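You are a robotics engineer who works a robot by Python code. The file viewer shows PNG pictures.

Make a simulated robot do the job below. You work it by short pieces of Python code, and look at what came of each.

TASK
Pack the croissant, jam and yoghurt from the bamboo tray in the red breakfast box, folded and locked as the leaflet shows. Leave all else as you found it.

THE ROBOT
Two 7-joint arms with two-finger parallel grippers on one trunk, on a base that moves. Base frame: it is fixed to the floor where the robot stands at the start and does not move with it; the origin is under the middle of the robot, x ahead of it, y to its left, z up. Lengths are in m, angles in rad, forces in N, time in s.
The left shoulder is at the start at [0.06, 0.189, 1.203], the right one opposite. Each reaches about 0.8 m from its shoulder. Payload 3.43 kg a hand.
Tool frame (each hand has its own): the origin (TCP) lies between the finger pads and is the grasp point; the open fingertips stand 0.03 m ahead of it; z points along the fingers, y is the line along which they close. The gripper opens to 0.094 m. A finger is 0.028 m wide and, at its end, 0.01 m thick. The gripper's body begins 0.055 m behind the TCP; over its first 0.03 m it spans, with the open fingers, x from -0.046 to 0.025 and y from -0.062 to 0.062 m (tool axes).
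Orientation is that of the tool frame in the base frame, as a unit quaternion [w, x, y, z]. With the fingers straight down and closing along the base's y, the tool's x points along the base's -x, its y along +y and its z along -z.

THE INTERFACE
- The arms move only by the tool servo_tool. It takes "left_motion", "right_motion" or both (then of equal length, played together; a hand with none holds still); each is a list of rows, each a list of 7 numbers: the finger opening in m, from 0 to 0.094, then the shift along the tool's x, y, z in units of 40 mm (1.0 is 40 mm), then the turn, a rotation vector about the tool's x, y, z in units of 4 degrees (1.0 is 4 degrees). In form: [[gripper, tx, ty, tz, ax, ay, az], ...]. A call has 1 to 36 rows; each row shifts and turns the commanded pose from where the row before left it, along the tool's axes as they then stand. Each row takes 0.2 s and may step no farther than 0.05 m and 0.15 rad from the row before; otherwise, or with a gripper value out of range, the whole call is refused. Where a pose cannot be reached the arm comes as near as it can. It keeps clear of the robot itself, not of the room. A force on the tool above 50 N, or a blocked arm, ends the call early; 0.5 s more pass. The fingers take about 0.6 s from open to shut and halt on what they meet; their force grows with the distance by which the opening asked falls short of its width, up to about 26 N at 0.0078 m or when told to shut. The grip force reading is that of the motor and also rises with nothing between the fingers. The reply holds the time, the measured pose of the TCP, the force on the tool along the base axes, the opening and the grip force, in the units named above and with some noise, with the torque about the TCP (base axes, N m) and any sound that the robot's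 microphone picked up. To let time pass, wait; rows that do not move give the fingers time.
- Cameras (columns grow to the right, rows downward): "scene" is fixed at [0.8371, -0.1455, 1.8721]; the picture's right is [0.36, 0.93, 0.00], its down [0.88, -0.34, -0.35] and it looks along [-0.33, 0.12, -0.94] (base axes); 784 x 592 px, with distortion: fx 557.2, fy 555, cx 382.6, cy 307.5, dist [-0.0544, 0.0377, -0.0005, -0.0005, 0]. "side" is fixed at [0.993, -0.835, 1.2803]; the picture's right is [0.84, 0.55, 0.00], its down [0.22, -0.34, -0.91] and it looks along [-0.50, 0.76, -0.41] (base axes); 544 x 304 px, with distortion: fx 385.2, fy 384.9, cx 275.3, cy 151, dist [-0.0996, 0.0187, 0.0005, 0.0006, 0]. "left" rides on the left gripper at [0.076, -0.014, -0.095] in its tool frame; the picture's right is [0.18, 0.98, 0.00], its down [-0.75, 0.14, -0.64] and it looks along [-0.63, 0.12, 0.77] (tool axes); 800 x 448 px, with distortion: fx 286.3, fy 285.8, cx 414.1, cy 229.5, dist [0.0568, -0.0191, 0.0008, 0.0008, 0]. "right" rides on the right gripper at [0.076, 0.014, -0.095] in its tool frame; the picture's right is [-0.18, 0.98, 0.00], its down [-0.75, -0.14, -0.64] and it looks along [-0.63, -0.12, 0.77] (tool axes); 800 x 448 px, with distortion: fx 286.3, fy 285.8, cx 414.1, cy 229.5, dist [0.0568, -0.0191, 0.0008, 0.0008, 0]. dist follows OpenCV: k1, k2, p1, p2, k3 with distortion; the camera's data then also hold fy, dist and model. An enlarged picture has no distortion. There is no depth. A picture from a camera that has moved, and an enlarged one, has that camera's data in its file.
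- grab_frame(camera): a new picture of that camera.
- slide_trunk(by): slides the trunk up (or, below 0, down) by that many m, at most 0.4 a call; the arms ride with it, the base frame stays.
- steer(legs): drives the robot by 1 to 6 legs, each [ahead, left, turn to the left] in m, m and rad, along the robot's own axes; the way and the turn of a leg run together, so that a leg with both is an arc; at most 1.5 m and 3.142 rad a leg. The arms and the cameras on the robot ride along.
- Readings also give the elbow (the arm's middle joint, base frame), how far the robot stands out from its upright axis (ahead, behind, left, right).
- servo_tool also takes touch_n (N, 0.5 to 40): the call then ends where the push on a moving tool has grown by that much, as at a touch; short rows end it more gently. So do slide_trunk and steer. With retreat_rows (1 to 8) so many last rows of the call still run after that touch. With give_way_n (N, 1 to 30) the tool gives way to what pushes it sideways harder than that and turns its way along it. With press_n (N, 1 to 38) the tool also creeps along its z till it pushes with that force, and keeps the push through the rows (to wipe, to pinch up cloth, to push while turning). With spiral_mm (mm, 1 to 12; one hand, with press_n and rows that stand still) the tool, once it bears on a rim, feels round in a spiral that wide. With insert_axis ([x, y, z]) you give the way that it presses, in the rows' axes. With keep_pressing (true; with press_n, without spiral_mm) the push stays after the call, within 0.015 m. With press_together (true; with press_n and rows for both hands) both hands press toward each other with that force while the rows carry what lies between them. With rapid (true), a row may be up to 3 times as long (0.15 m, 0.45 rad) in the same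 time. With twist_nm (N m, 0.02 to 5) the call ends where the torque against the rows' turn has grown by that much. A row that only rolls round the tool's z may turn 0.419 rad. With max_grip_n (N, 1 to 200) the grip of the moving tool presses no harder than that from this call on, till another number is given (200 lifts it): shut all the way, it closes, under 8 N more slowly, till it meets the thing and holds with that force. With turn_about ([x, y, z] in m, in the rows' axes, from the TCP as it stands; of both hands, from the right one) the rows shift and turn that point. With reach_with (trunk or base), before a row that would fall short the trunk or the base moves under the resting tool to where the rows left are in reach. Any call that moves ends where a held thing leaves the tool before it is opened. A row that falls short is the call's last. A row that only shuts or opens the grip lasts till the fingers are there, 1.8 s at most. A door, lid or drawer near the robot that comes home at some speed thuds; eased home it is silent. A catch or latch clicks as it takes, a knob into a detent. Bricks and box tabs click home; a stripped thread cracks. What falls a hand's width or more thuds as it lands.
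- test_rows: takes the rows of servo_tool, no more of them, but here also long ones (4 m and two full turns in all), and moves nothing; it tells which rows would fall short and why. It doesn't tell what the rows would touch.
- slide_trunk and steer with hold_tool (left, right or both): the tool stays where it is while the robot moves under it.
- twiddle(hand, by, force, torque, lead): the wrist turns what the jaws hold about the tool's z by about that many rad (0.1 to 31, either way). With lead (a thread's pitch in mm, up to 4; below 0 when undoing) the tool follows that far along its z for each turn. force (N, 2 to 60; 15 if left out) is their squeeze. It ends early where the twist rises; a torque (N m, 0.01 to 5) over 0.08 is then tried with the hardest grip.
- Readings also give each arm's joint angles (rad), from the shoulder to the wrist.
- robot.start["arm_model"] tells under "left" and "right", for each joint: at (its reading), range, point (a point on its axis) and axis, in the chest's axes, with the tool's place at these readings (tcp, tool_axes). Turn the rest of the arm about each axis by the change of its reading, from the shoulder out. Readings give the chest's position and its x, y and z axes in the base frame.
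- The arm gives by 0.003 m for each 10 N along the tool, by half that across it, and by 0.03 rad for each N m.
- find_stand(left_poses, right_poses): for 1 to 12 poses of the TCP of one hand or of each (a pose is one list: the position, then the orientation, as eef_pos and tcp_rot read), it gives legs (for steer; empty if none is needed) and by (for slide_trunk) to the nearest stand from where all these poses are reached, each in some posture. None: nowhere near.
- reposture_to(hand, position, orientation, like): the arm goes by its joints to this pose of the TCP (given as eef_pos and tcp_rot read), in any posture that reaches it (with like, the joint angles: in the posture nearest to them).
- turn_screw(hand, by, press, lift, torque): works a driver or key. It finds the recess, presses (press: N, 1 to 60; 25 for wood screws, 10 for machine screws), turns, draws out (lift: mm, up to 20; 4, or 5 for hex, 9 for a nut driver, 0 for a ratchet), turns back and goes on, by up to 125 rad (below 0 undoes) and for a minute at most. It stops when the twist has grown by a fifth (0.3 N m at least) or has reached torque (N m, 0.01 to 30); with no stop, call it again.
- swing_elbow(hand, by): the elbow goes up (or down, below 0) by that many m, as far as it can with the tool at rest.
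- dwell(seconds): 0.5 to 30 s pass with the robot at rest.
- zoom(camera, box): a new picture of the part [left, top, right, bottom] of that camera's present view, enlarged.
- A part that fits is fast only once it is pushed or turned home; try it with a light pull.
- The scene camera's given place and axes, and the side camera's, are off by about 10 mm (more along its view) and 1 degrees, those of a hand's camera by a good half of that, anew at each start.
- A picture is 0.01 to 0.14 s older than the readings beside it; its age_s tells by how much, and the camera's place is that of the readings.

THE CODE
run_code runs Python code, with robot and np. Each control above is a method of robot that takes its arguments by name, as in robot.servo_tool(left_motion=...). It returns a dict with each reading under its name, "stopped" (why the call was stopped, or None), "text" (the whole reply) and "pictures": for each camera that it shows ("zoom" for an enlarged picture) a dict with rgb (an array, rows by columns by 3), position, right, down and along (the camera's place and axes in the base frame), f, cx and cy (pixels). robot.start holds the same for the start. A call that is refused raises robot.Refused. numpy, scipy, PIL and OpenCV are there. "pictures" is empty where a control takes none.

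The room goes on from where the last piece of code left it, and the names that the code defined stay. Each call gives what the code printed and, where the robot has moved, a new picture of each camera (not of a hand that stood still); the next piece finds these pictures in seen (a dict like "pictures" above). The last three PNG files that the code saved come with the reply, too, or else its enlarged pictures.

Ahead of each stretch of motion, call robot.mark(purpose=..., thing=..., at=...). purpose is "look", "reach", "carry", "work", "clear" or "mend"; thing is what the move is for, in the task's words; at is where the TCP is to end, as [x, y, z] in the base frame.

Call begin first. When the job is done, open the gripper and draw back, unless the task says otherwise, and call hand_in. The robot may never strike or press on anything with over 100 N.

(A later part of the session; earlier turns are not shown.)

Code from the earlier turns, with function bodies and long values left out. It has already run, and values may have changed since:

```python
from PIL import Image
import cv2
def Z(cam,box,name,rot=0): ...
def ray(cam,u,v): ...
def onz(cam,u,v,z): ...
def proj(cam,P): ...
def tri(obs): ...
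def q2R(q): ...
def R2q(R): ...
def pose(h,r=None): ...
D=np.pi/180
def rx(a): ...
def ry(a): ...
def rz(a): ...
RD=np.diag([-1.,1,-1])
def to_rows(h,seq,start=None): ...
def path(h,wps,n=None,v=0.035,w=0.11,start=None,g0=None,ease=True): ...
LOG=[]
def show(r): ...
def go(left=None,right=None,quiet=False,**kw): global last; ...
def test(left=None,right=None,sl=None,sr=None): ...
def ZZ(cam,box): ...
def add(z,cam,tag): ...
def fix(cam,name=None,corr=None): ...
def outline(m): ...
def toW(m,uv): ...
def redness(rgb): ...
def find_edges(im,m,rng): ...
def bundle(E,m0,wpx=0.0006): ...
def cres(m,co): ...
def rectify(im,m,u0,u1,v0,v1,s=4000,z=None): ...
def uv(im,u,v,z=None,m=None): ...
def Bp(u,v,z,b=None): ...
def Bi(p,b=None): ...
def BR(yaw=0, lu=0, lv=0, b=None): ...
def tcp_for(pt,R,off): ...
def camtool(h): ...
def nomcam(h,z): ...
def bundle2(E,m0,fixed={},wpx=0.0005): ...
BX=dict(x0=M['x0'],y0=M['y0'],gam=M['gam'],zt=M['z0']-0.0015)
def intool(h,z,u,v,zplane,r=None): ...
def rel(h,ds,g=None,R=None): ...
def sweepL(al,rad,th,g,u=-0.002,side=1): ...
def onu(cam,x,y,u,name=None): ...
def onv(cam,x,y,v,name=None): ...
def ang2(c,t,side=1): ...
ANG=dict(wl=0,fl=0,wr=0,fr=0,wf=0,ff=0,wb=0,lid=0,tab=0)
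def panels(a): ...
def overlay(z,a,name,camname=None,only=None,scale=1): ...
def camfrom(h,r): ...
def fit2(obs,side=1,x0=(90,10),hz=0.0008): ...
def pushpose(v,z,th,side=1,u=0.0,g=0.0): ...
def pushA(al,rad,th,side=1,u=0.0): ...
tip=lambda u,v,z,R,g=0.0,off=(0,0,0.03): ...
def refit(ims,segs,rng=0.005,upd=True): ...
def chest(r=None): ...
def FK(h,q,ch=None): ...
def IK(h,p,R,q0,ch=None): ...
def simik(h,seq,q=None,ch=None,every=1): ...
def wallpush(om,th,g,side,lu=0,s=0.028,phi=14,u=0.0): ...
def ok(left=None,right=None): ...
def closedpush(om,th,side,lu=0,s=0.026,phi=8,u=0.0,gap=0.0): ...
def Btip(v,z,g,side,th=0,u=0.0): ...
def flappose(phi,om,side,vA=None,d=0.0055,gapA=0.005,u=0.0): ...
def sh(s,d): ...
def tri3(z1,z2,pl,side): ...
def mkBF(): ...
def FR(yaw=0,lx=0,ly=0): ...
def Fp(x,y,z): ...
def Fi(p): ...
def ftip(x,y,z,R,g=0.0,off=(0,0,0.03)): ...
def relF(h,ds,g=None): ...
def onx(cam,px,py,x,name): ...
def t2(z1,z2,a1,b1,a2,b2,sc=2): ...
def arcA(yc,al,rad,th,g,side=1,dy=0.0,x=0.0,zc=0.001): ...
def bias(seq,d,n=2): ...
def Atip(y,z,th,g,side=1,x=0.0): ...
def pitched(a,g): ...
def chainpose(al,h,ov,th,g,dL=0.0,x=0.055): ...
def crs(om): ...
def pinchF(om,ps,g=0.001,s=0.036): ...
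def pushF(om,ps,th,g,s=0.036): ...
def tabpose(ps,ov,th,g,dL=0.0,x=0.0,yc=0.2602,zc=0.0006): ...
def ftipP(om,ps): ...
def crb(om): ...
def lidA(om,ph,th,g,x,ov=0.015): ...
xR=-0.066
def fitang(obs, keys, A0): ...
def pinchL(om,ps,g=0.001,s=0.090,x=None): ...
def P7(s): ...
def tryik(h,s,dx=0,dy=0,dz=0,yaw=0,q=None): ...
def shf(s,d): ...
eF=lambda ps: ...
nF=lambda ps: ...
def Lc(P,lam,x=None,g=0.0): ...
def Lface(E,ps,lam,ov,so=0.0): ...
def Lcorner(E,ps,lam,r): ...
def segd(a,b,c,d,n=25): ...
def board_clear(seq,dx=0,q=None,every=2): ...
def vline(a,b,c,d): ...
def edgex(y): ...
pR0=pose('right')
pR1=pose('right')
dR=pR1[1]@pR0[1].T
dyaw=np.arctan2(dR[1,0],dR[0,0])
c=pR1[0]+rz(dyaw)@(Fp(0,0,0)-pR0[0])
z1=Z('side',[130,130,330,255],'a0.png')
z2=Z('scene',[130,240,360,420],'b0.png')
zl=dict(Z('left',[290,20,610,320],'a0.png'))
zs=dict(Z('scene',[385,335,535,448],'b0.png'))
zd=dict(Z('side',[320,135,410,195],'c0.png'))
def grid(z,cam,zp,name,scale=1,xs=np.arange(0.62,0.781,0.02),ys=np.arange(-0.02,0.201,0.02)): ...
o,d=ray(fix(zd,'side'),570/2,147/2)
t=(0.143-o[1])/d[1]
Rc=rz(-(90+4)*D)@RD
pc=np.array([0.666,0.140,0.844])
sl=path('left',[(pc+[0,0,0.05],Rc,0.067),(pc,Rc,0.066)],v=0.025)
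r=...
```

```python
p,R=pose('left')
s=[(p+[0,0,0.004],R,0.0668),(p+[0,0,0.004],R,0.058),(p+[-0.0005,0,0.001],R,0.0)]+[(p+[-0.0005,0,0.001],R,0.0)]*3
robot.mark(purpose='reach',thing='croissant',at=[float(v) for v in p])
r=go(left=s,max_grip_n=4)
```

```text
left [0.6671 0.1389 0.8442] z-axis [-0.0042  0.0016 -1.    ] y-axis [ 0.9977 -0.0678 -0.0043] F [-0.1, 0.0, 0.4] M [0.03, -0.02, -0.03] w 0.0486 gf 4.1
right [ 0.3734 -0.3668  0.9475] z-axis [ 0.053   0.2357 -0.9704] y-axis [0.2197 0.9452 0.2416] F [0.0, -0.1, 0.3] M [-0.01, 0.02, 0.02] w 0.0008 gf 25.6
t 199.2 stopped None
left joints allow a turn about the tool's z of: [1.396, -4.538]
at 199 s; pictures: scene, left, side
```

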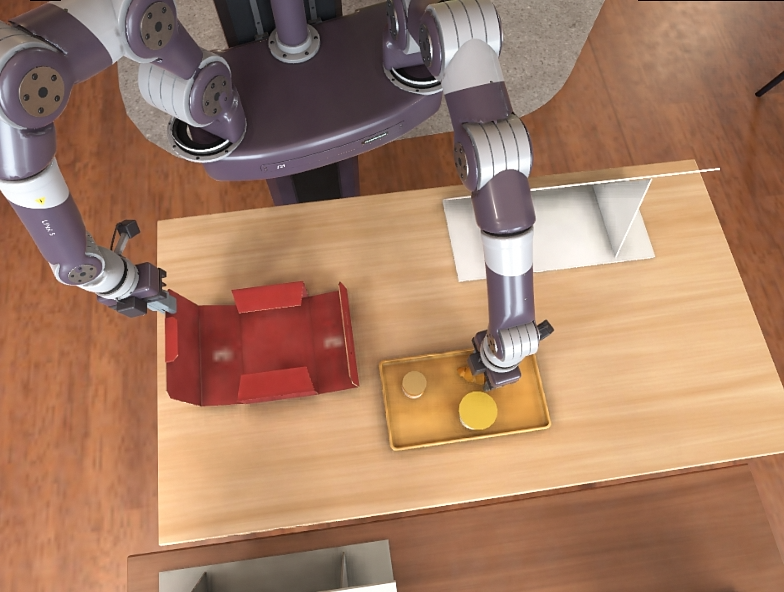

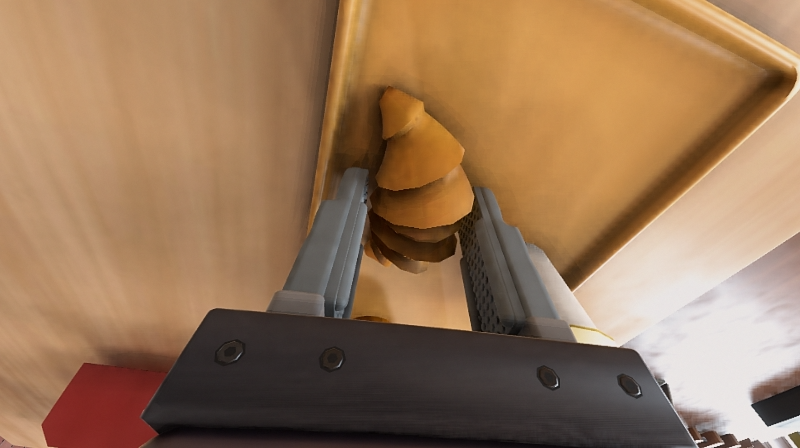

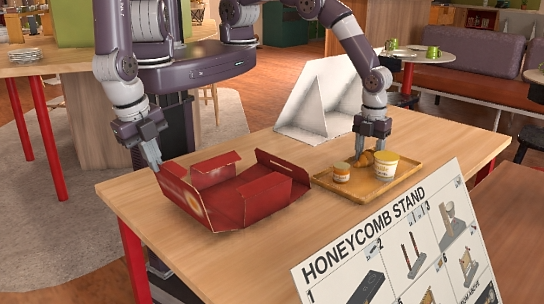

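```python
p,R=pose('left'); R0=FR(0,0,0)
def Ftcp(x,y,zw,R,g=0.0): q=Fp(x,y,0); return (np.array([q[0],q[1],zw]),R,g)
wl_=[(p+[-0.002,0,0.05],R,0.0),(p+[-0.015,-0.02,0.095],FR(-75,0,0),0.0),(np.array([0.575,-0.03,0.955]),FR(-38,0,0),0.0),Ftcp(0.004,0.055,0.94,FR(-3,0,0)),Ftcp(0.002,0.040,0.90,R0),Ftcp(0.002,0.040,0.849,R0)]
sl=path('left',wl_,v=0.036,w=0.12); print(len(sl)); board_clear(sl)
if ok(left=sl):
    robot.mark(purpose='carry',thing='croissant',at=[float(v) for v in Ftcp(0.002,0.04,0.841,R0)[0]])
    r=go(left=sl)
    Z('side',[160,130,320,235],'a.png')
```

```text
18
min dist to board edges: upper arm, forearm, hand, cam [0.175 0.157 0.221 0.154]
every row is in reach
left [ 0.4899 -0.1736  0.8507] z-axis [ 0.0079 -0.0009 -1.    ] y-axis [0.2324 0.9726 0.0009] F [-0.5, 0.3, -0.5] M [0.0, 0.03, -0.02] w 0.0478 gf 2.3
right [ 0.3733 -0.367   0.9474] z-axis [ 0.053   0.2357 -0.9704] y-axis [0.2197 0.9452 0.2416] F [0.6, 0.2, 0.7] M [0.02, 0.06, -0.03] w 0.0008 gf 25.5
t 203.4 stopped None
left joints allow a turn about the tool's z of: [3.491, -2.269]
at 203 s; pictures: scene, left, side, a.png
```

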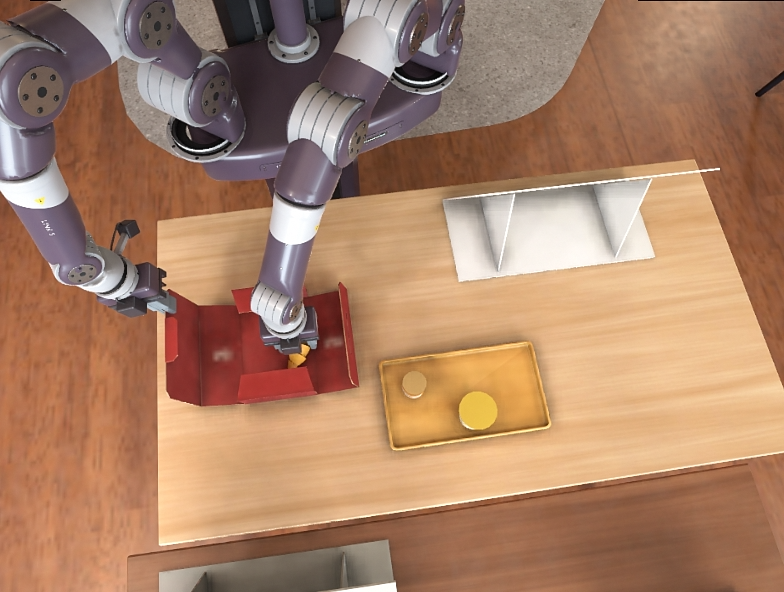

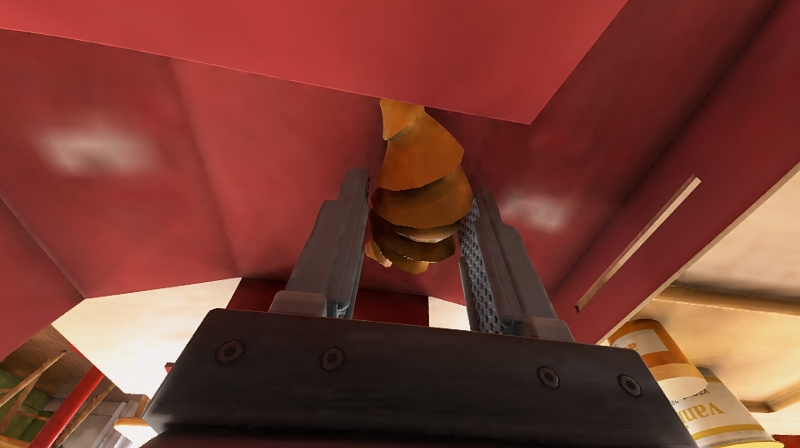

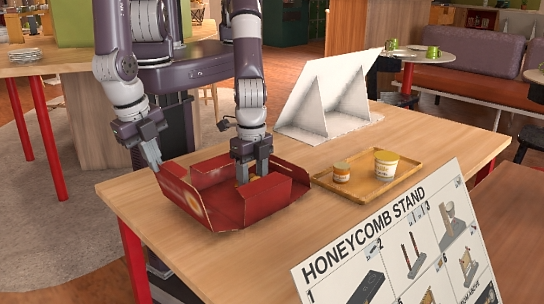

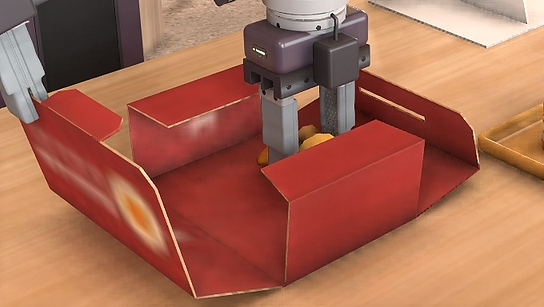

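```python
p,R=pose('left')
s=[Ftcp(0.002,0.0385,z,R0) for z in (0.846,0.843,0.841,0.839,0.8375)]
r=go(left=s,touch_n=2.2)
p,R=pose('left'); print(Fi(p))
Rj=FR(0,-10,0)
def jpose(c,g,R=Rj,dep=0.017): return (np.array(c)-dep*R[:,2],R,g)
cj=np.array([0.6458,0.0014,0.835])
if r['stopped'] or p[2]<0.841:
    s=[(p+[0,0,0.0005],R,0.060)]*2
    wl_=[(p+[0,0,0.045],R,0.060),Ftcp(0.015,0.07,0.935,FR(0,-2,0),0.062),Ftcp(0.07,0.18,0.94,FR(0,-7,0),0.064),jpose(cj+[-0.006,0,0.05],0.064),jpose(cj,0.062)]
    sl=s+path('left',wl_,v=0.034,g0=0.060); print(len(sl))
    if ok(left=sl):
        robot.mark(purpose='reach',thing='jam',at=[float(v) for v in sl[-1][0]])
        r=go(left=sl)
        Z('scene',[200,290,440,430],'a.png')
```

```text
left [ 0.4915 -0.1778  0.8402] z-axis [-0.0037  0.0025 -1.    ] y-axis [0.2324 0.9726 0.0015] F [-0.2, -0.2, -0.1] M [0.0, -0.01, -0.02] w 0.0478 gf 2.1
right [ 0.3734 -0.367   0.9473] z-axis [ 0.053   0.2357 -0.9704] y-axis [0.2197 0.9452 0.2416] F [-0.4, 0.7, 0.6] M [0.0, 0.05, -0.01] w 0.0008 gf 26.9
t 204.9 stopped stopped in row 5 (left hand): the force on the tool changed by as much as was asked; the commanded pose now lies on the row's line, as far along as the tool got
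left joints allow a turn about the tool's z of: [3.491, -2.269] | stopped in row 5 (left hand): the force on the tool changed by as much as was asked; the commanded pose now lies on the row's line, as far along as the tool got
[0.0029 0.0379 0.0399]
15
every row is in reach
left [0.6423 0.0025 0.8516] z-axis [ 0.1679 -0.0399 -0.985 ] y-axis [0.2333 0.9724 0.0003] F [-0.1, -0.1, -0.1] M [-0.01, 0.0, 0.01] w 0.0641 gf 0.0
right [ 0.3733 -0.3669  0.9474] z-axis [ 0.053   0.2357 -0.9704] y-axis [0.2197 0.9452 0.2416] F [0.2, -1.0, -0.3] M [0.0, 0.06, -0.04] w 0.0008 gf 25.3
t 209.1 stopped None
left joints allow a turn about the tool's z of: [3.142, -2.793]
at 209 s; pictures: scene, left, side, a.png
```

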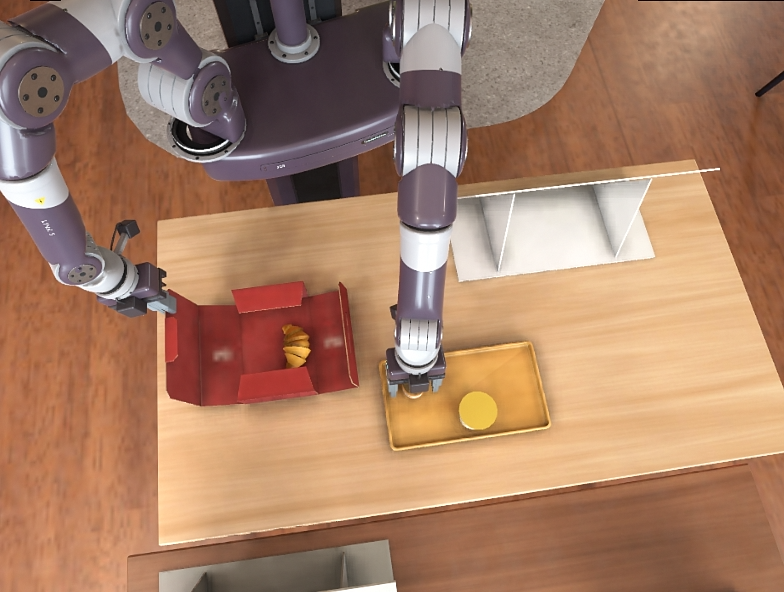

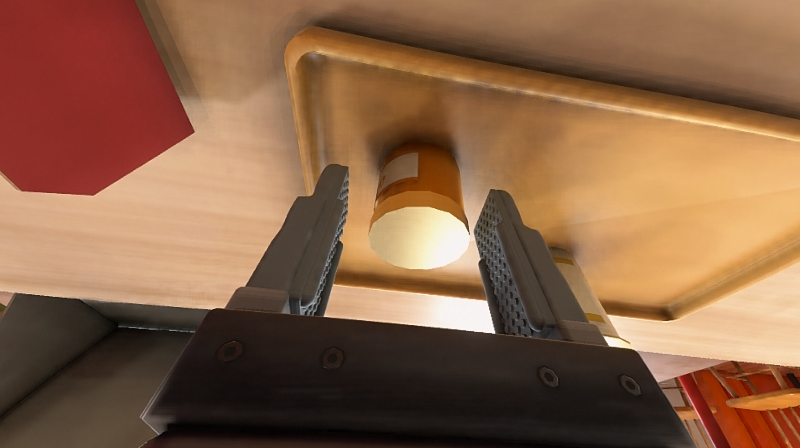

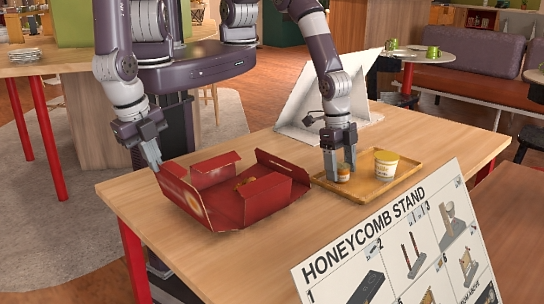

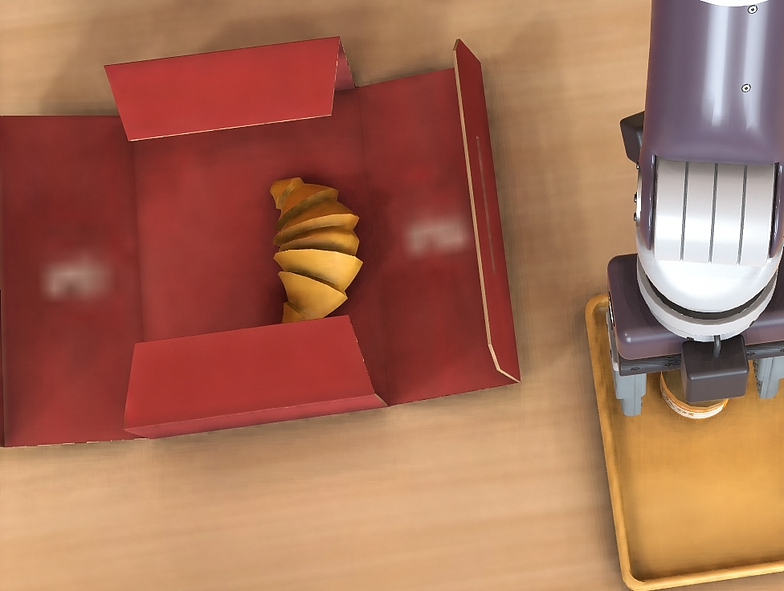

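```python
p,R=pose('left')
r=go(left=[(p,R,0.0)]*3,max_grip_n=7,quiet=True); print(r['left_width'],r['left_grip_force'],r['stopped'])
p,R=pose('left'); zj=p[2]
def jF(x,y,dz,g=0.0): q=Fp(x,y,0); return jpose([q[0],q[1],0.835+(zj-0.8517)-0.004+dz],g)
if 0.036<r['left_width']<0.048:
    wl_=[(p+[-0.002,-0.003,0.05],Rj,0.0),jF(0.09,0.19,0.10),jF(0.05,0.05,0.11),jF(0.034,-0.03,0.095),jF(0.033,-0.038,0.05),jF(0.038,-0.038,0.018),jF(0.047,-0.038,0.007)]
    sl=path('left',wl_,v=0.032); print(len(sl))
    if ok(left=sl):
        robot.mark(purpose='carry',thing='jam',at=[float(v) for v in jF(0.047,-0.038,0)[0]])
        r=go(left=sl)
        Z('side',[160,130,320,235],'a.png')
```

```text
0.0437 7.9 None
16
every row is in reach
left [ 0.5145 -0.263   0.8546] z-axis [ 0.1679 -0.0398 -0.985 ] y-axis [0.2314 0.9729 0.0002] F [-0.5, 0.2, -1.3] M [0.02, 0.0, 0.02] w 0.0437 gf 8.0
right [ 0.3734 -0.367   0.9474] z-axis [ 0.053   0.2357 -0.9704] y-axis [0.2197 0.9452 0.2416] F [0.0, -0.1, 0.6] M [-0.03, 0.08, -0.02] w 0.0008 gf 26.0
t 215.0 stopped None
left joints allow a turn about the tool's z of: [3.84, -2.094]
at 215 s; pictures: scene, left, side, a.png
```

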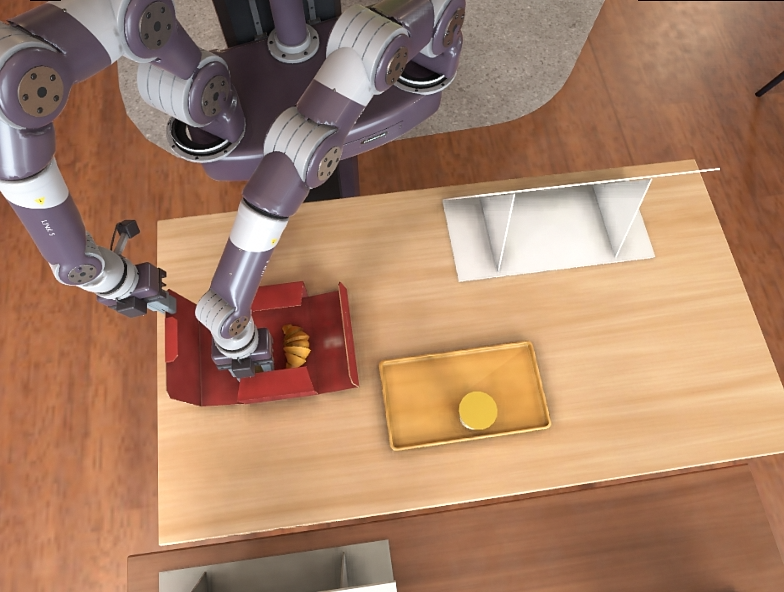

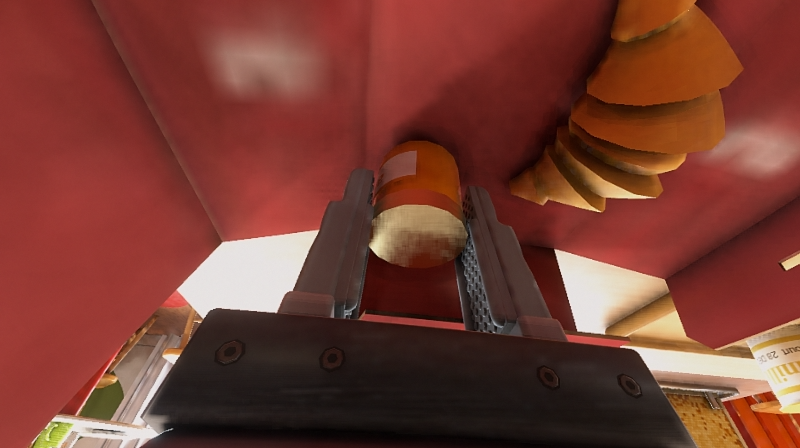

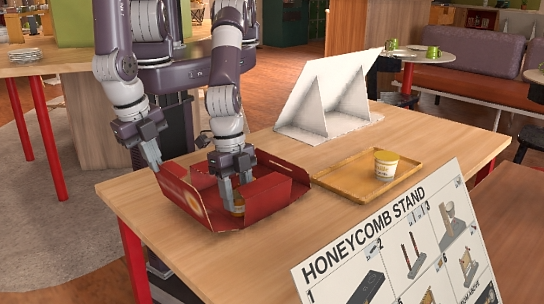

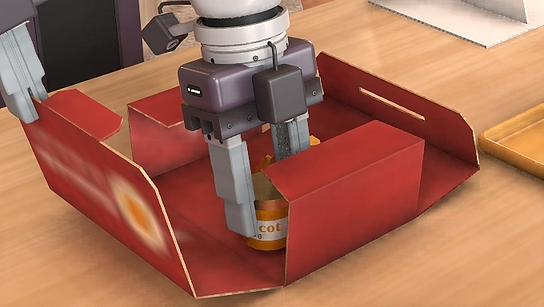

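```python
s=[jF(0.047,-0.038,dz) for dz in (0.004,0.0015,-0.0005,-0.0025,-0.004)]
r=go(left=s,touch_n=2.5)
p,R=pose('left'); print(Fi(p), p[2]-zj)
cy=np.array([0.7348,0.0851,0.867])
def ypose(c,g): return jpose(c,g,dep=0.011)
if r['stopped']:
    s=[(p+[0,0,0.0005],R,0.056)]*2
    wl_=[(p-0.05*R[:,2],R,0.058),jF(0.035,0.0,0.10,0.07),jF(0.08,0.17,0.115,0.085),ypose(cy+[-0.012,-0.012,0.055],0.088),ypose(cy+[-0.004,0,0.028],0.088),ypose(cy,0.086)]
    sl=s+path('left',wl_,v=0.038,g0=0.056); print(len(sl)); board_clear(sl)
    if ok(left=sl):
        robot.mark(purpose='reach',thing='yoghurt',at=[float(v) for v in sl[-1][0]])
        r=go(left=sl)
        z2=Z('scene',[200,290,440,430],'a.png'); Z('side',[340,110,430,190],'b.png')
```

```text
left [ 0.5141 -0.261   0.8487] z-axis [ 0.1697 -0.042  -0.9846] y-axis [ 0.2315  0.9728 -0.0016] F [-0.5, 0.2, 0.2] M [-0.02, 0.02, -0.04] w 0.0437 gf 7.7
right [ 0.3733 -0.367   0.9473] z-axis [ 0.053   0.2357 -0.9704] y-axis [0.2197 0.9452 0.2416] F [0.1, -0.4, 0.5] M [-0.02, -0.01, 0.0] w 0.0008 gf 25.7
t 216.5 stopped stopped in row 5 (left hand): the force on the tool changed by as much as was asked; the commanded pose now lies on the row's line, as far along as the tool got
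left joints allow a turn about the tool's z of: [3.84, -2.094] | stopped in row 5 (left hand): the force on the tool changed by as much as was asked; the commanded pose now lies on the row's line, as far along as the tool got
[ 0.044  -0.0378  0.0484] -0.0043999999999999595
19
min dist to board edges: upper arm, forearm, hand, cam [0.166 0.169 0.261 0.214]
every row is in reach
left [0.7318 0.0876 0.8795] z-axis [ 0.17   -0.0393 -0.9847] y-axis [ 0.2234  0.9747 -0.0003] F [-0.3, 0.2, 0.9] M [0.0, 0.01, 0.0] w 0.0866 gf 0.2
right [ 0.3734 -0.3669  0.9475] z-axis [ 0.053   0.2357 -0.9704] y-axis [0.2197 0.9452 0.2416] F [0.0, -0.7, 1.5] M [0.02, 0.01, 0.05] w 0.0008 gf 26.6
t 221.0 stopped None
left joints allow a turn about the tool's z of: [2.967, -2.967]
at 221 s; pictures: scene, left, side, a.png, b.png
```

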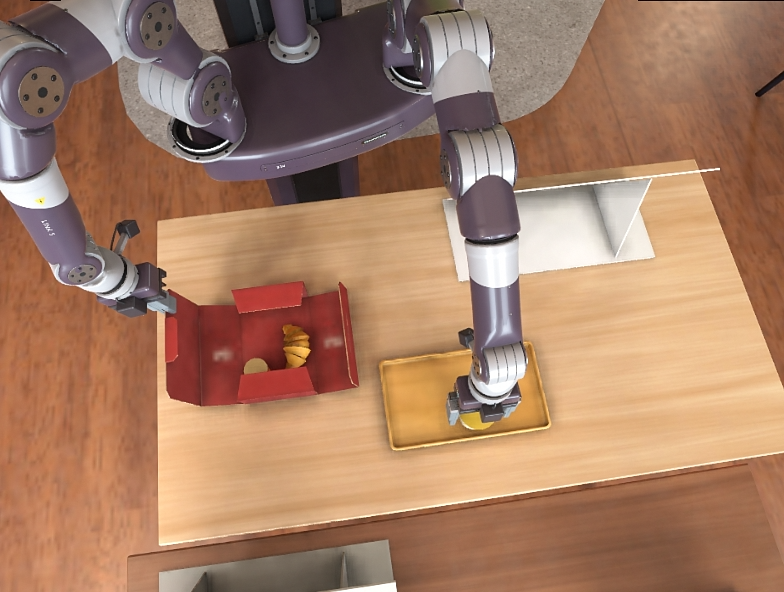

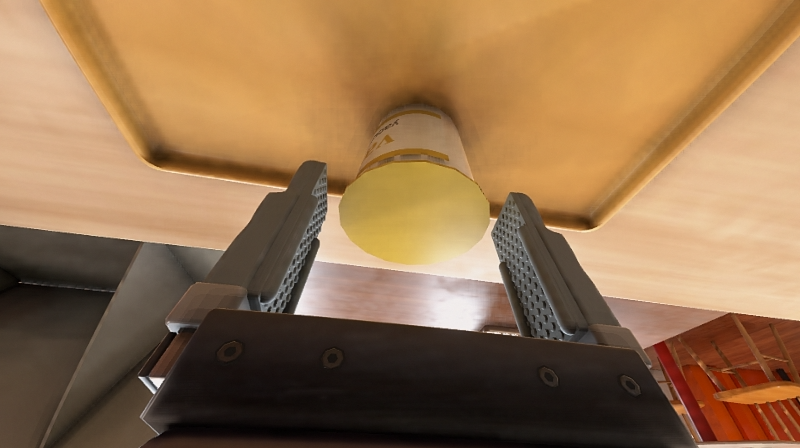

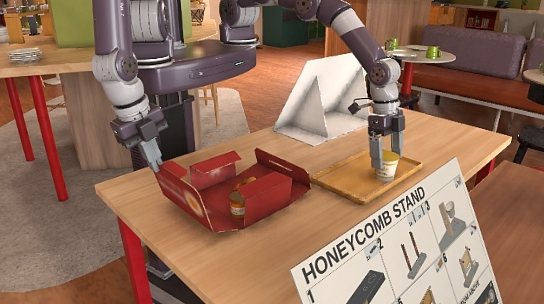

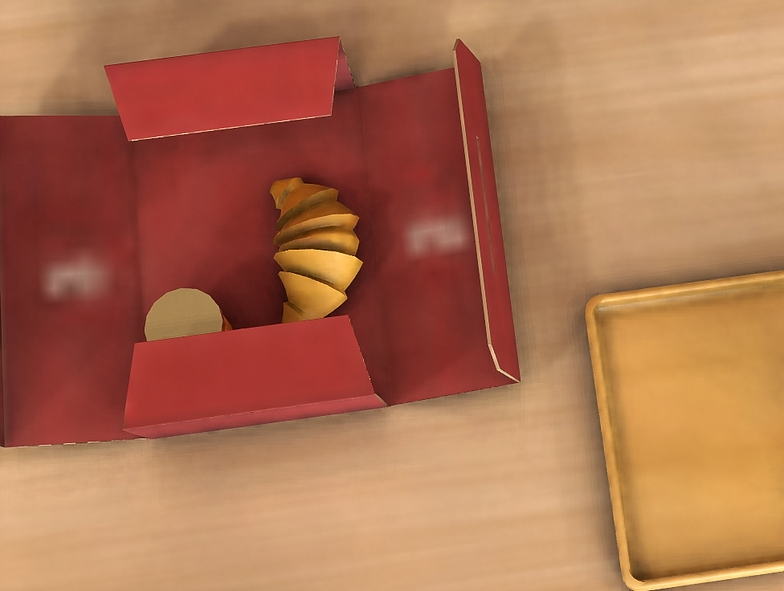

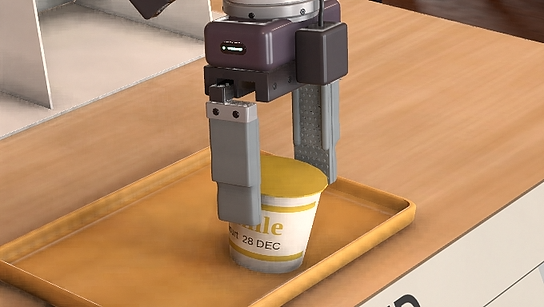

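```python
p,R=pose('left')
r=go(left=[(p+[0,-0.001,-0.001],R,0.0)]*3,max_grip_n=6,quiet=True); print(r['left_width'],r['left_grip_force'],r['stopped'])
p,R=pose('left'); zy=p[2]
def yF(x,y,dz,g=0.0): q=Fp(x,y,0); s=ypose([q[0],q[1],0],g); s[0][2]=zy-0.0044+dz; return s
if 0.058<r['left_width']<0.073:
    wl_=[(p+[-0.004,-0.004,0.04],Rj,0.0),yF(0.11,0.25,0.095),yF(0.03,0.09,0.105),yF(-0.012,-0.018,0.092),yF(-0.014,-0.026,0.05),yF(-0.014,-0.026,0.008)]
    sl=path('left',wl_,v=0.032); print(len(sl))
    if ok(left=sl):
        robot.mark(purpose='carry',thing='yoghurt',at=[float(v) for v in yF(-0.014,-0.026,0)[0]])
        r=go(left=sl)
        Z('side',[160,130,320,235],'a.png')
```

```text
0.0713 0.1 None
20
every row is in reach
left [ 0.459  -0.2336  0.8818] z-axis [ 0.166  -0.0392 -0.9854] y-axis [ 0.2273  0.9738 -0.0004] F [0.2, -0.4, 0.0] M [0.01, 0.02, -0.01] w 0.0 gf 0.0
right [ 0.3733 -0.367   0.9475] z-axis [ 0.053   0.2357 -0.9704] y-axis [0.2197 0.9452 0.2416] F [0.7, -1.2, -0.6] M [-0.02, 0.05, -0.02] w 0.0008 gf 26.6
t 226.7 stopped None
left joints allow a turn about the tool's z of: [4.014, -1.92]
at 227 s; pictures: scene, left, side, a.png
```

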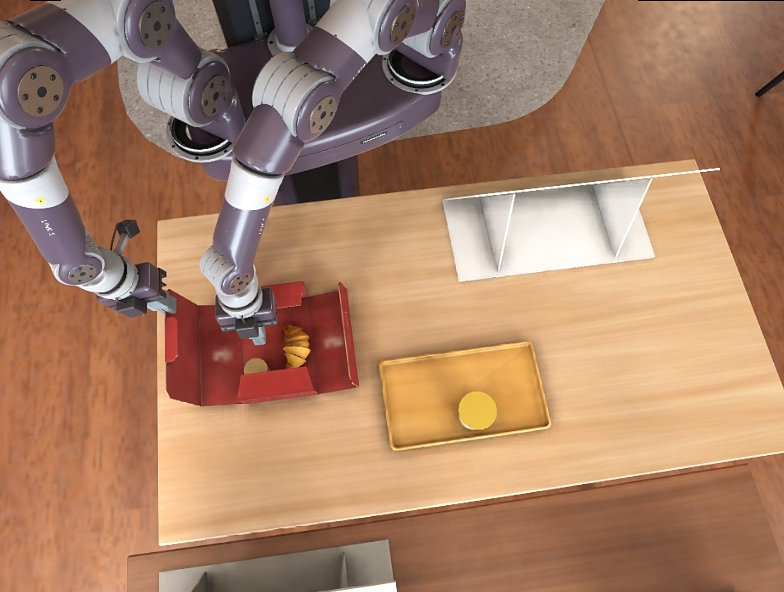

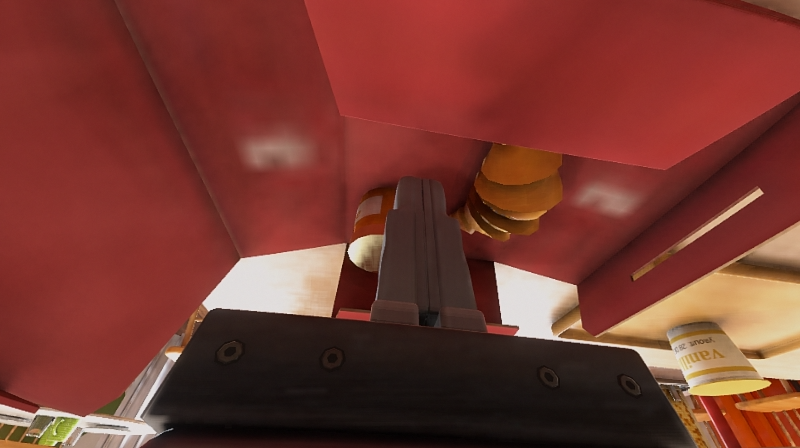

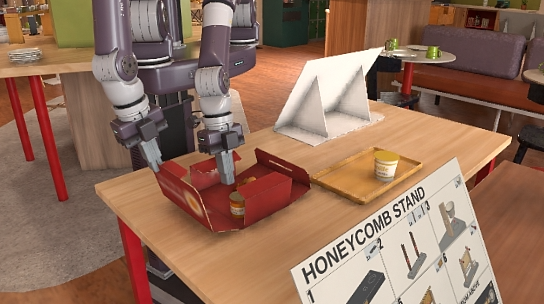

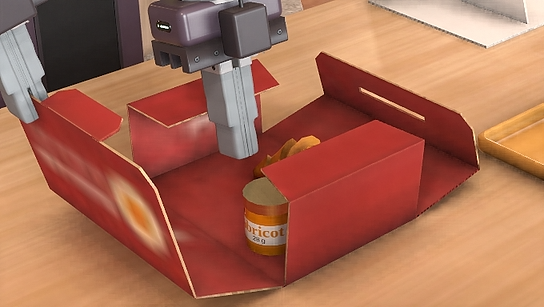

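```python
zs=dict(Z('scene',[440,380,520,440],'a.png'))
im=zs['rgb'].astype(float); hsv=cv2.cvtColor(zs['rgb'],cv2.COLOR_RGB2HSV)
c0_=im[im.shape[0]//2,im.shape[1]//2]; m=(np.linalg.norm(cv2.GaussianBlur(im,(0,0),1.5)-c0_,axis=2)<22).astype(np.uint8)
n_,lab=cv2.connectedComponents(m); m=(lab==lab[im.shape[0]//2,im.shape[1]//2]).astype(np.uint8)
cn=max(cv2.findContours(m,cv2.RETR_EXTERNAL,cv2.CHAIN_APPROX_NONE)[0],key=len)[:,0]
P=np.array([onz(fix(zs,'scene'),u,v,0.867) for u,v in cn[::6]])
A_=np.c_[2*P[:,:2],np.ones(len(P))]; sol=np.linalg.lstsq(A_,(P[:,:2]**2).sum(1),rcond=None)[0]; print(sol[:2],np.sqrt(sol[2]+sol[0]**2+sol[1]**2))
if np.linalg.norm(sol[:2]-cy[:2])<0.01:
    cy[:2]=sol[:2]
    p,R=pose('left')
    wl_=[yF(-0.008,0.0,0.055,0.02),yF(0.05,0.14,0.075,0.06),ypose(cy+[-0.02,-0.025,0.055],0.088),ypose(cy+[-0.004,0,0.028],0.088),ypose(cy+[0,0,-0.001],0.084)]
    sl=path('left',wl_,v=0.038); print(len(sl))
    if ok(left=sl):
        robot.mark(purpose='mend',thing='yoghurt',at=[float(v) for v in sl[-1][0]])
        r=go(left=sl)
        p,R=pose('left')
        r=go(left=[(p,R,0.0)]*6,max_grip_n=7)
        Z('side',[340,110,430,190],'b.png')
```

```text
[0.7347 0.0846] 0.033502589962829815
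15
every row is in reach
left [0.7342 0.0844 0.8765] z-axis [ 0.1715 -0.0424 -0.9843] y-axis [ 0.2334  0.9724 -0.0012] F [-0.4, 0.5, 0.5] M [-0.01, -0.03, -0.02] w 0.084 gf 0.0
right [ 0.3734 -0.367   0.9475] z-axis [ 0.053   0.2357 -0.9704] y-axis [0.2197 0.9452 0.2416] F [0.2, 0.0, 0.3] M [-0.01, 0.07, -0.01] w 0.0008 gf 26.0
t 230.2 stopped None
left joints allow a turn about the tool's z of: [2.967, -2.967]
left [0.7346 0.0823 0.8777] z-axis [ 0.1698 -0.0403 -0.9847] y-axis [0.2352 0.9719 0.0008] F [0.5, 0.4, -0.3] M [-0.02, -0.04, 0.0] w 0.0611 gf 6.6
right [ 0.3734 -0.3669  0.9475] z-axis [ 0.053   0.2357 -0.9704] y-axis [0.2197 0.9452 0.2416] F [-0.4, -0.7, -0.4] M [-0.02, 0.03, -0.03] w 0.0008 gf 26.3
t 233.3 stopped None
left joints allow a turn about the tool's z of: [2.967, -2.967]
at 233 s; pictures: scene, left, side, a.png, b.png
```

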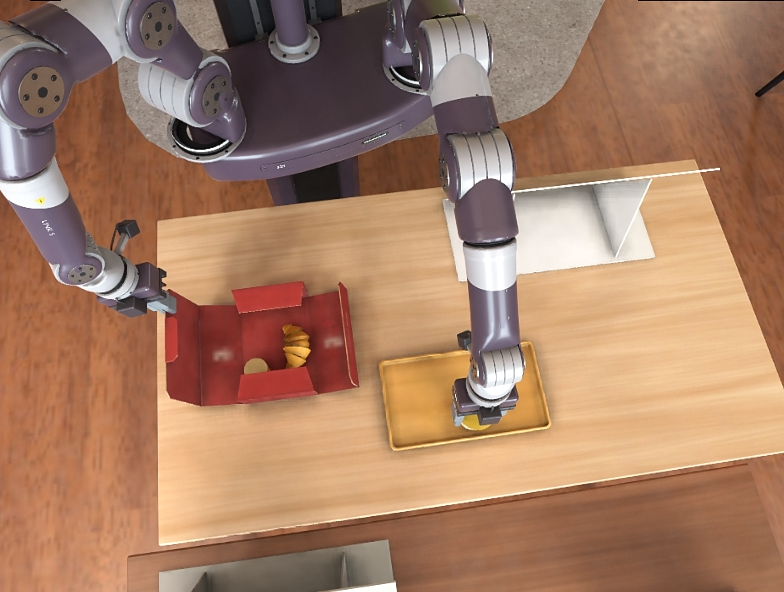

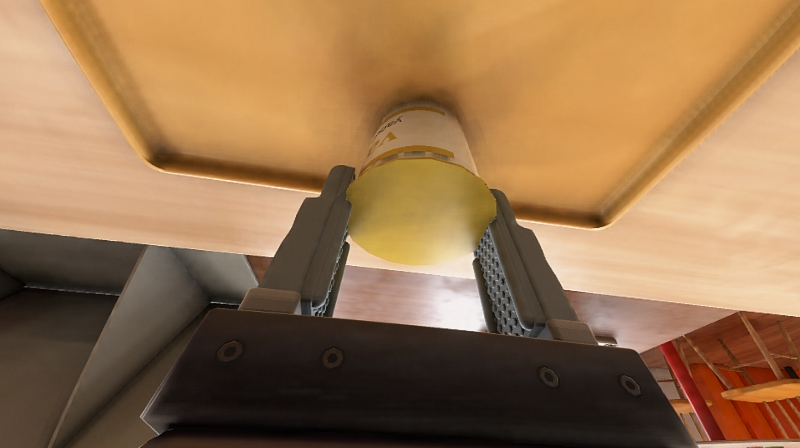

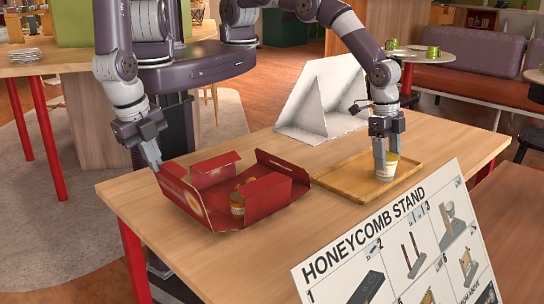

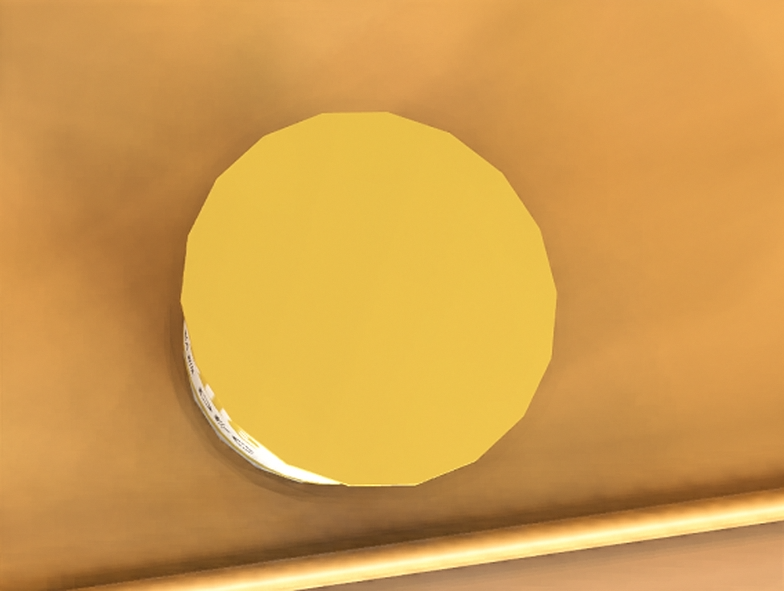

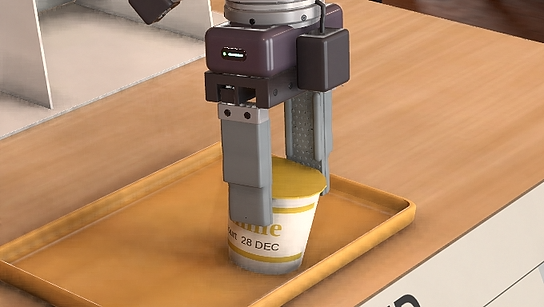

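```python
p,R=pose('left'); zy=p[2]
wl_=[(p+[-0.004,-0.004,0.04],Rj,0.0),yF(0.11,0.25,0.095),yF(0.03,0.09,0.105),yF(-0.012,-0.018,0.092),yF(-0.014,-0.026,0.05),yF(-0.014,-0.026,0.008)]
sl=path('left',wl_,v=0.032)
if ok(left=sl):
    robot.mark(purpose='carry',thing='yoghurt',at=[float(v) for v in yF(-0.014,-0.026,0)[0]])
    r=go(left=sl)
    Z('side',[160,130,320,235],'a.png')
```

```text
every row is in reach
left [ 0.4588 -0.2371  0.8794] z-axis [ 0.1717 -0.042  -0.9843] y-axis [ 0.2296  0.9733 -0.0015] F [1.5, 1.1, -0.8] M [-0.01, -0.03, 0.01] w 0.0611 gf 7.1
right [ 0.3733 -0.367   0.9475] z-axis [ 0.053   0.2357 -0.9704] y-axis [0.2197 0.9452 0.2416] F [0.1, -0.4, 0.3] M [-0.01, 0.0, -0.01] w 0.0008 gf 26.1
t 237.7 stopped None
left joints allow a turn about the tool's z of: [4.014, -1.92]
at 238 s; pictures: scene, left, side, a.png
```

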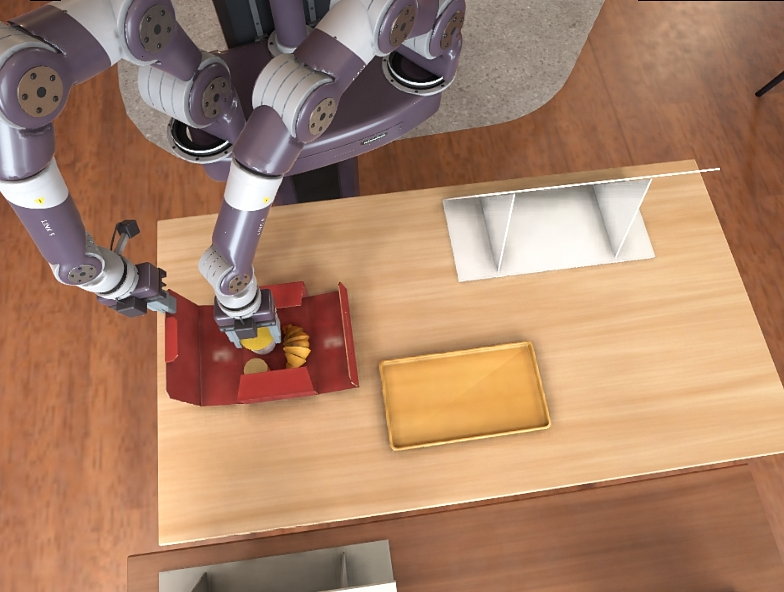

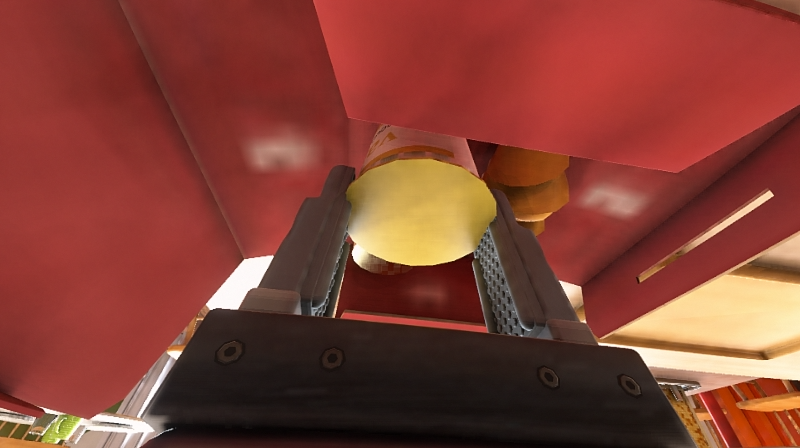

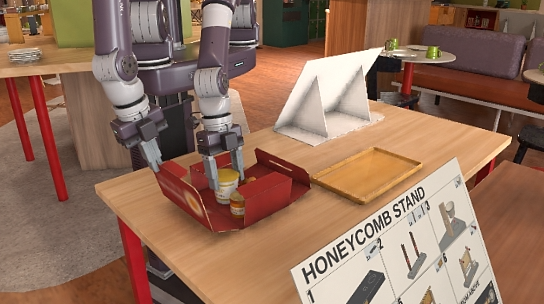

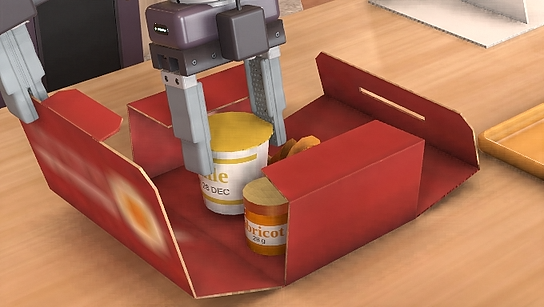

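```python
s=[yF(-0.014,-0.0255,dz) for dz in (0.004,0.002,0.0,-0.002,-0.004)]
r=go(left=s,touch_n=2.8)
p,R=pose('left'); print(Fi(p),p[2]-zy)
xL=0.01
def frontC(om,lam,ov=0.007,inn=0.0):
    e=np.array([np.cos(om*D),np.sin(om*D)]); n=np.array([e[1],-e[0]]); a=np.array([np.sin(lam*D),np.cos(lam*D)]); m=np.array([-a[1],a[0]])
    C=crs(om)+0.001*n+0.0007*e-ov*a if om<90-lam else crs(om)-ov*e+0.001*n
    C=C+inn*m; R=FR(0,0,lam); return (tcp_for(Fp(xL,C[0],C[1]),R,[0,-0.010,0.03]),R,0.0)
def backA(om,th,d=0.012,g=0.09,x=0.0,out=0.0):
    e=np.array([np.cos(om*D),np.sin(om*D)]); n=np.array([e[1],-e[0]]); A=crb(om)-d*e+(0.001+out)*n
    return Atip(A[0],A[1],th,g,-1,x=x)
sL=[(p+[0,0,0.0005],R,0.075)]*2
f0=frontC(10,15,0.0065,-0.008)
wl_=[(p-0.032*R[:,2],R,0.075),ftip(-0.008,0.03,0.108,FR(0,-6,4),0.05),ftip(0.004,0.13,0.108,FR(0,-2,11),0.015),ftip(0.01,0.178,0.06,FR(0,0,15),0.0),f0]
sL+=path('left',wl_,v=0.03,g0=0.075)
pr,Rr=pose('right'); A0=Fi(pr+0.03*Rr[:,2]); print(A0)
sR=[Atip(-A0[1]+0.0005,A0[2],14,0.02,-1,x=xR),Atip(-A0[1]+0.002,A0[2],14,0.04,-1,x=xR)]
wr_=[Atip(0.180,0.143,18,0.045,-1,x=xR),Atip(0.225,0.135,35,0.06,-1,x=-0.05),Atip(0.225,0.07,58,0.08,-1,x=-0.02),Atip(0.197,0.022,75,0.09,-1,x=0)]
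sR+=path('right',wr_,start=sR[-1][:2],g0=0.04,n=max(len(sL)-2,15),)
print(len(sL),len(sR)); test(left=sL,right=sR)
sw=[backA(20,75,0.004,out=0.003),backA(28,69),backA(50,52),backA(70,37),backA(88,27),backA(89,8)]
s2=path('right',sw,start=sR[-1][:2],g0=0.09,n=17); test(right=sR+s2)
q=simik('right',sR+s2,every=3)
```

```text
left [ 0.4583 -0.2341  0.8745] z-axis [ 0.1736 -0.0423 -0.9839] y-axis [ 0.2296  0.9733 -0.0013] F [-0.2, -0.7, -0.3] M [0.01, -0.02, 0.01] w 0.0611 gf 6.8
right [ 0.3733 -0.367   0.9474] z-axis [ 0.053   0.2357 -0.9704] y-axis [0.2197 0.9452 0.2416] F [-0.2, -0.7, 0.3] M [-0.01, 0.06, -0.01] w 0.0008 gf 25.7
t 239.3 stopped stopped in row 5 (left hand): the force on the tool changed by as much as was asked; the commanded pose now lies on the row's line, as far along as the tool got
left joints allow a turn about the tool's z of: [4.014, -1.92] | stopped in row 5 (left hand): the force on the tool changed by as much as was asked; the commanded pose now lies on the row's line, as far along as the tool got
[-0.0165 -0.0245  0.0742] -0.0031999999999999806
[-0.0686 -0.1662  0.118 ]
16 17
every row is in reach
right hand would fall short: row 29, 30, 31, 32, 33 (row 29: the arm would meet the other arm; short by 0.003 m and 0.017 rad; the last pose is in reach with the trunk moved by -0.25 m; with reach_with the robot looks for a place from which the rows are in reach)
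0 [ 0.85  0.24  0.8   1.86 -2.65 -0.43  2.06] 0.0 0.0
3 [ 0.89  0.2   0.74  1.87 -2.68 -0.57  2.06] 0.0 0.0
6 [ 1.06  0.45  0.64  1.61 -2.67 -0.92  1.93] 0.0 0.0
9 [ 1.12  0.74  0.56  1.37 -2.63 -1.2   1.88] 0.0 0.0
12 [ 1.13  1.1   0.45  1.1  -2.57 -1.45  1.87] 0.0 0.0
15 [ 1.12  1.45  0.32  0.84 -2.48 -1.7   1.9 ] 0.0 0.0
18 [ 1.06  1.39  0.39  0.93 -2.43 -1.63  1.86] 0.0 0.0
21 [ 0.96  1.07  0.56  1.23 -2.37 -1.32  1.79] 0.0 0.0
24 [ 0.84  0.77  0.66  1.47 -2.32 -1.    1.8 ] 0.0 0.0
27 [ 0.65  0.55  0.73  1.66 -2.21 -0.69  1.85] 0.0 0.0
30 [ 0.41  0.45  0.73  1.79 -2.17 -0.39  2.02] 0.0 0.0
33 [ 0.28  0.53  0.59  1.91 -2.28 -0.18  2.24] 0.0 0.0
at 239 s; pictures: scene, left, side
```

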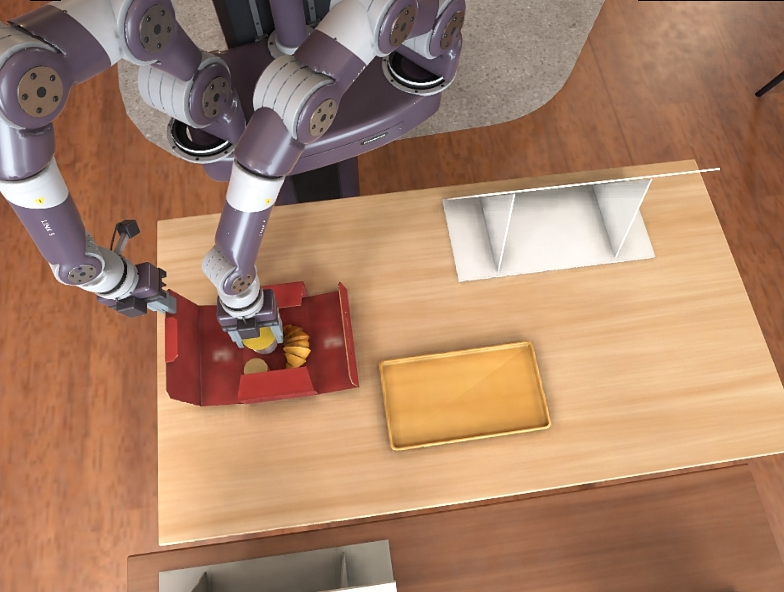

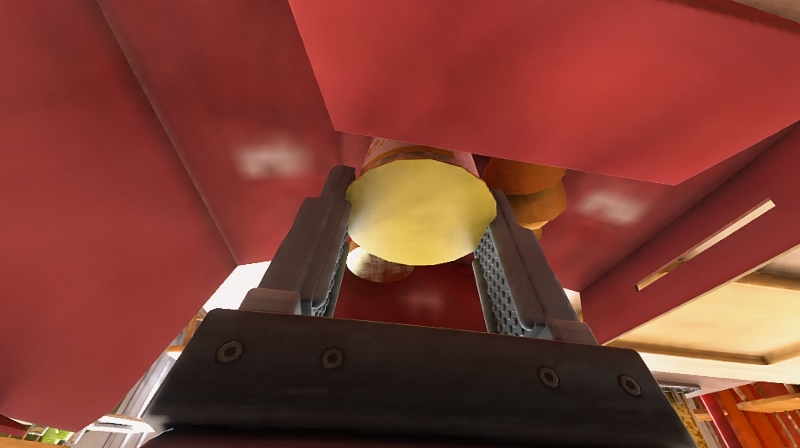

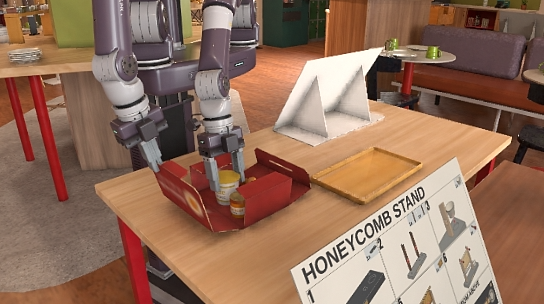

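```python
def frontP(y,z,lam): R=FR(0,0,lam); return (tcp_for(Fp(xL,y,z),R,[0,-0.010,0.03]),R,0.0)
p,R=pose('left')
sL=[(p+[0,0,0.0005],R,0.075)]*3
wl_=[(p-0.032*R[:,2],R,0.075),ftip(-0.008,0.03,0.110,FR(0,-6,4),0.05),ftip(0.004,0.13,0.108,FR(0,-2,11),0.015),ftip(0.01,0.178,0.06,FR(0,0,15),0.0),frontP(0.157,0.0095,15)]
sL+=path('left',wl_,n=15,g0=0.075)
sR=[Atip(-A0[1]+0.0005,A0[2],14,0.02,-1,x=xR),Atip(-A0[1]+0.002,A0[2],14,0.04,-1,x=xR),Atip(-A0[1]+0.003,A0[2]+0.004,14,0.042,-1,x=xR)]
wr_=[Atip(0.180,0.145,18,0.045,-1,x=xR),Atip(0.228,0.137,35,0.06,-1,x=-0.05),Atip(0.235,0.07,58,0.08,-1,x=-0.02),Atip(0.200,0.022,75,0.09,-1,x=0)]
sR+=path('right',wr_,start=sR[-1][:2],g0=0.042,n=15)
if ok(left=sL,right=sR):
    robot.mark(purpose='reach',thing='front and back walls of the red breakfast box',at=[float(v) for v in sL[-1][0]])
    r=go(left=sL,right=sR)
    print(r['right_joint angles'],r['left_joint angles'])
    ANG.update(wb=20,lid=63)
    z1=Z('side',[130,130,330,255],'a0.png'); z2=Z('scene',[140,260,380,430],'b0.png')
    overlay(z1,ANG,'a.png','side',scale=2); overlay(z2,ANG,'b.png','scene',scale=1)
```

```text
every row is in reach
left [ 0.5288 -0.0467  0.8376] z-axis [-0.0705 -0.2494 -0.9658] y-axis [ 0.2172  0.9412 -0.2589] F [0.3, -1.1, -0.5] M [0.0, 0.0, -0.01] w 0.03 gf 0.1
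right [ 0.4307 -0.4266  0.8716] z-axis [ 0.2219  0.9403 -0.2581] y-axis [0.0575 0.2516 0.9661] F [0.0, 0.1, -0.5] M [0.02, -0.02, 0.0] w 0.0899 gf 0.0
t 243.4 stopped None
left joints allow a turn about the tool's z of: [2.793, -3.665] | right joints allow a turn about the tool's z of: [1.047, -5.061]
[1.117, 1.524, 0.278, 0.784, -2.471, -1.747, 1.916] [-0.461, 0.768, 0.883, 1.059, 0.614, 0.454, -0.33]
at 244 s; pictures: scene, right, left, side, b0.png, a.png, b.png
```

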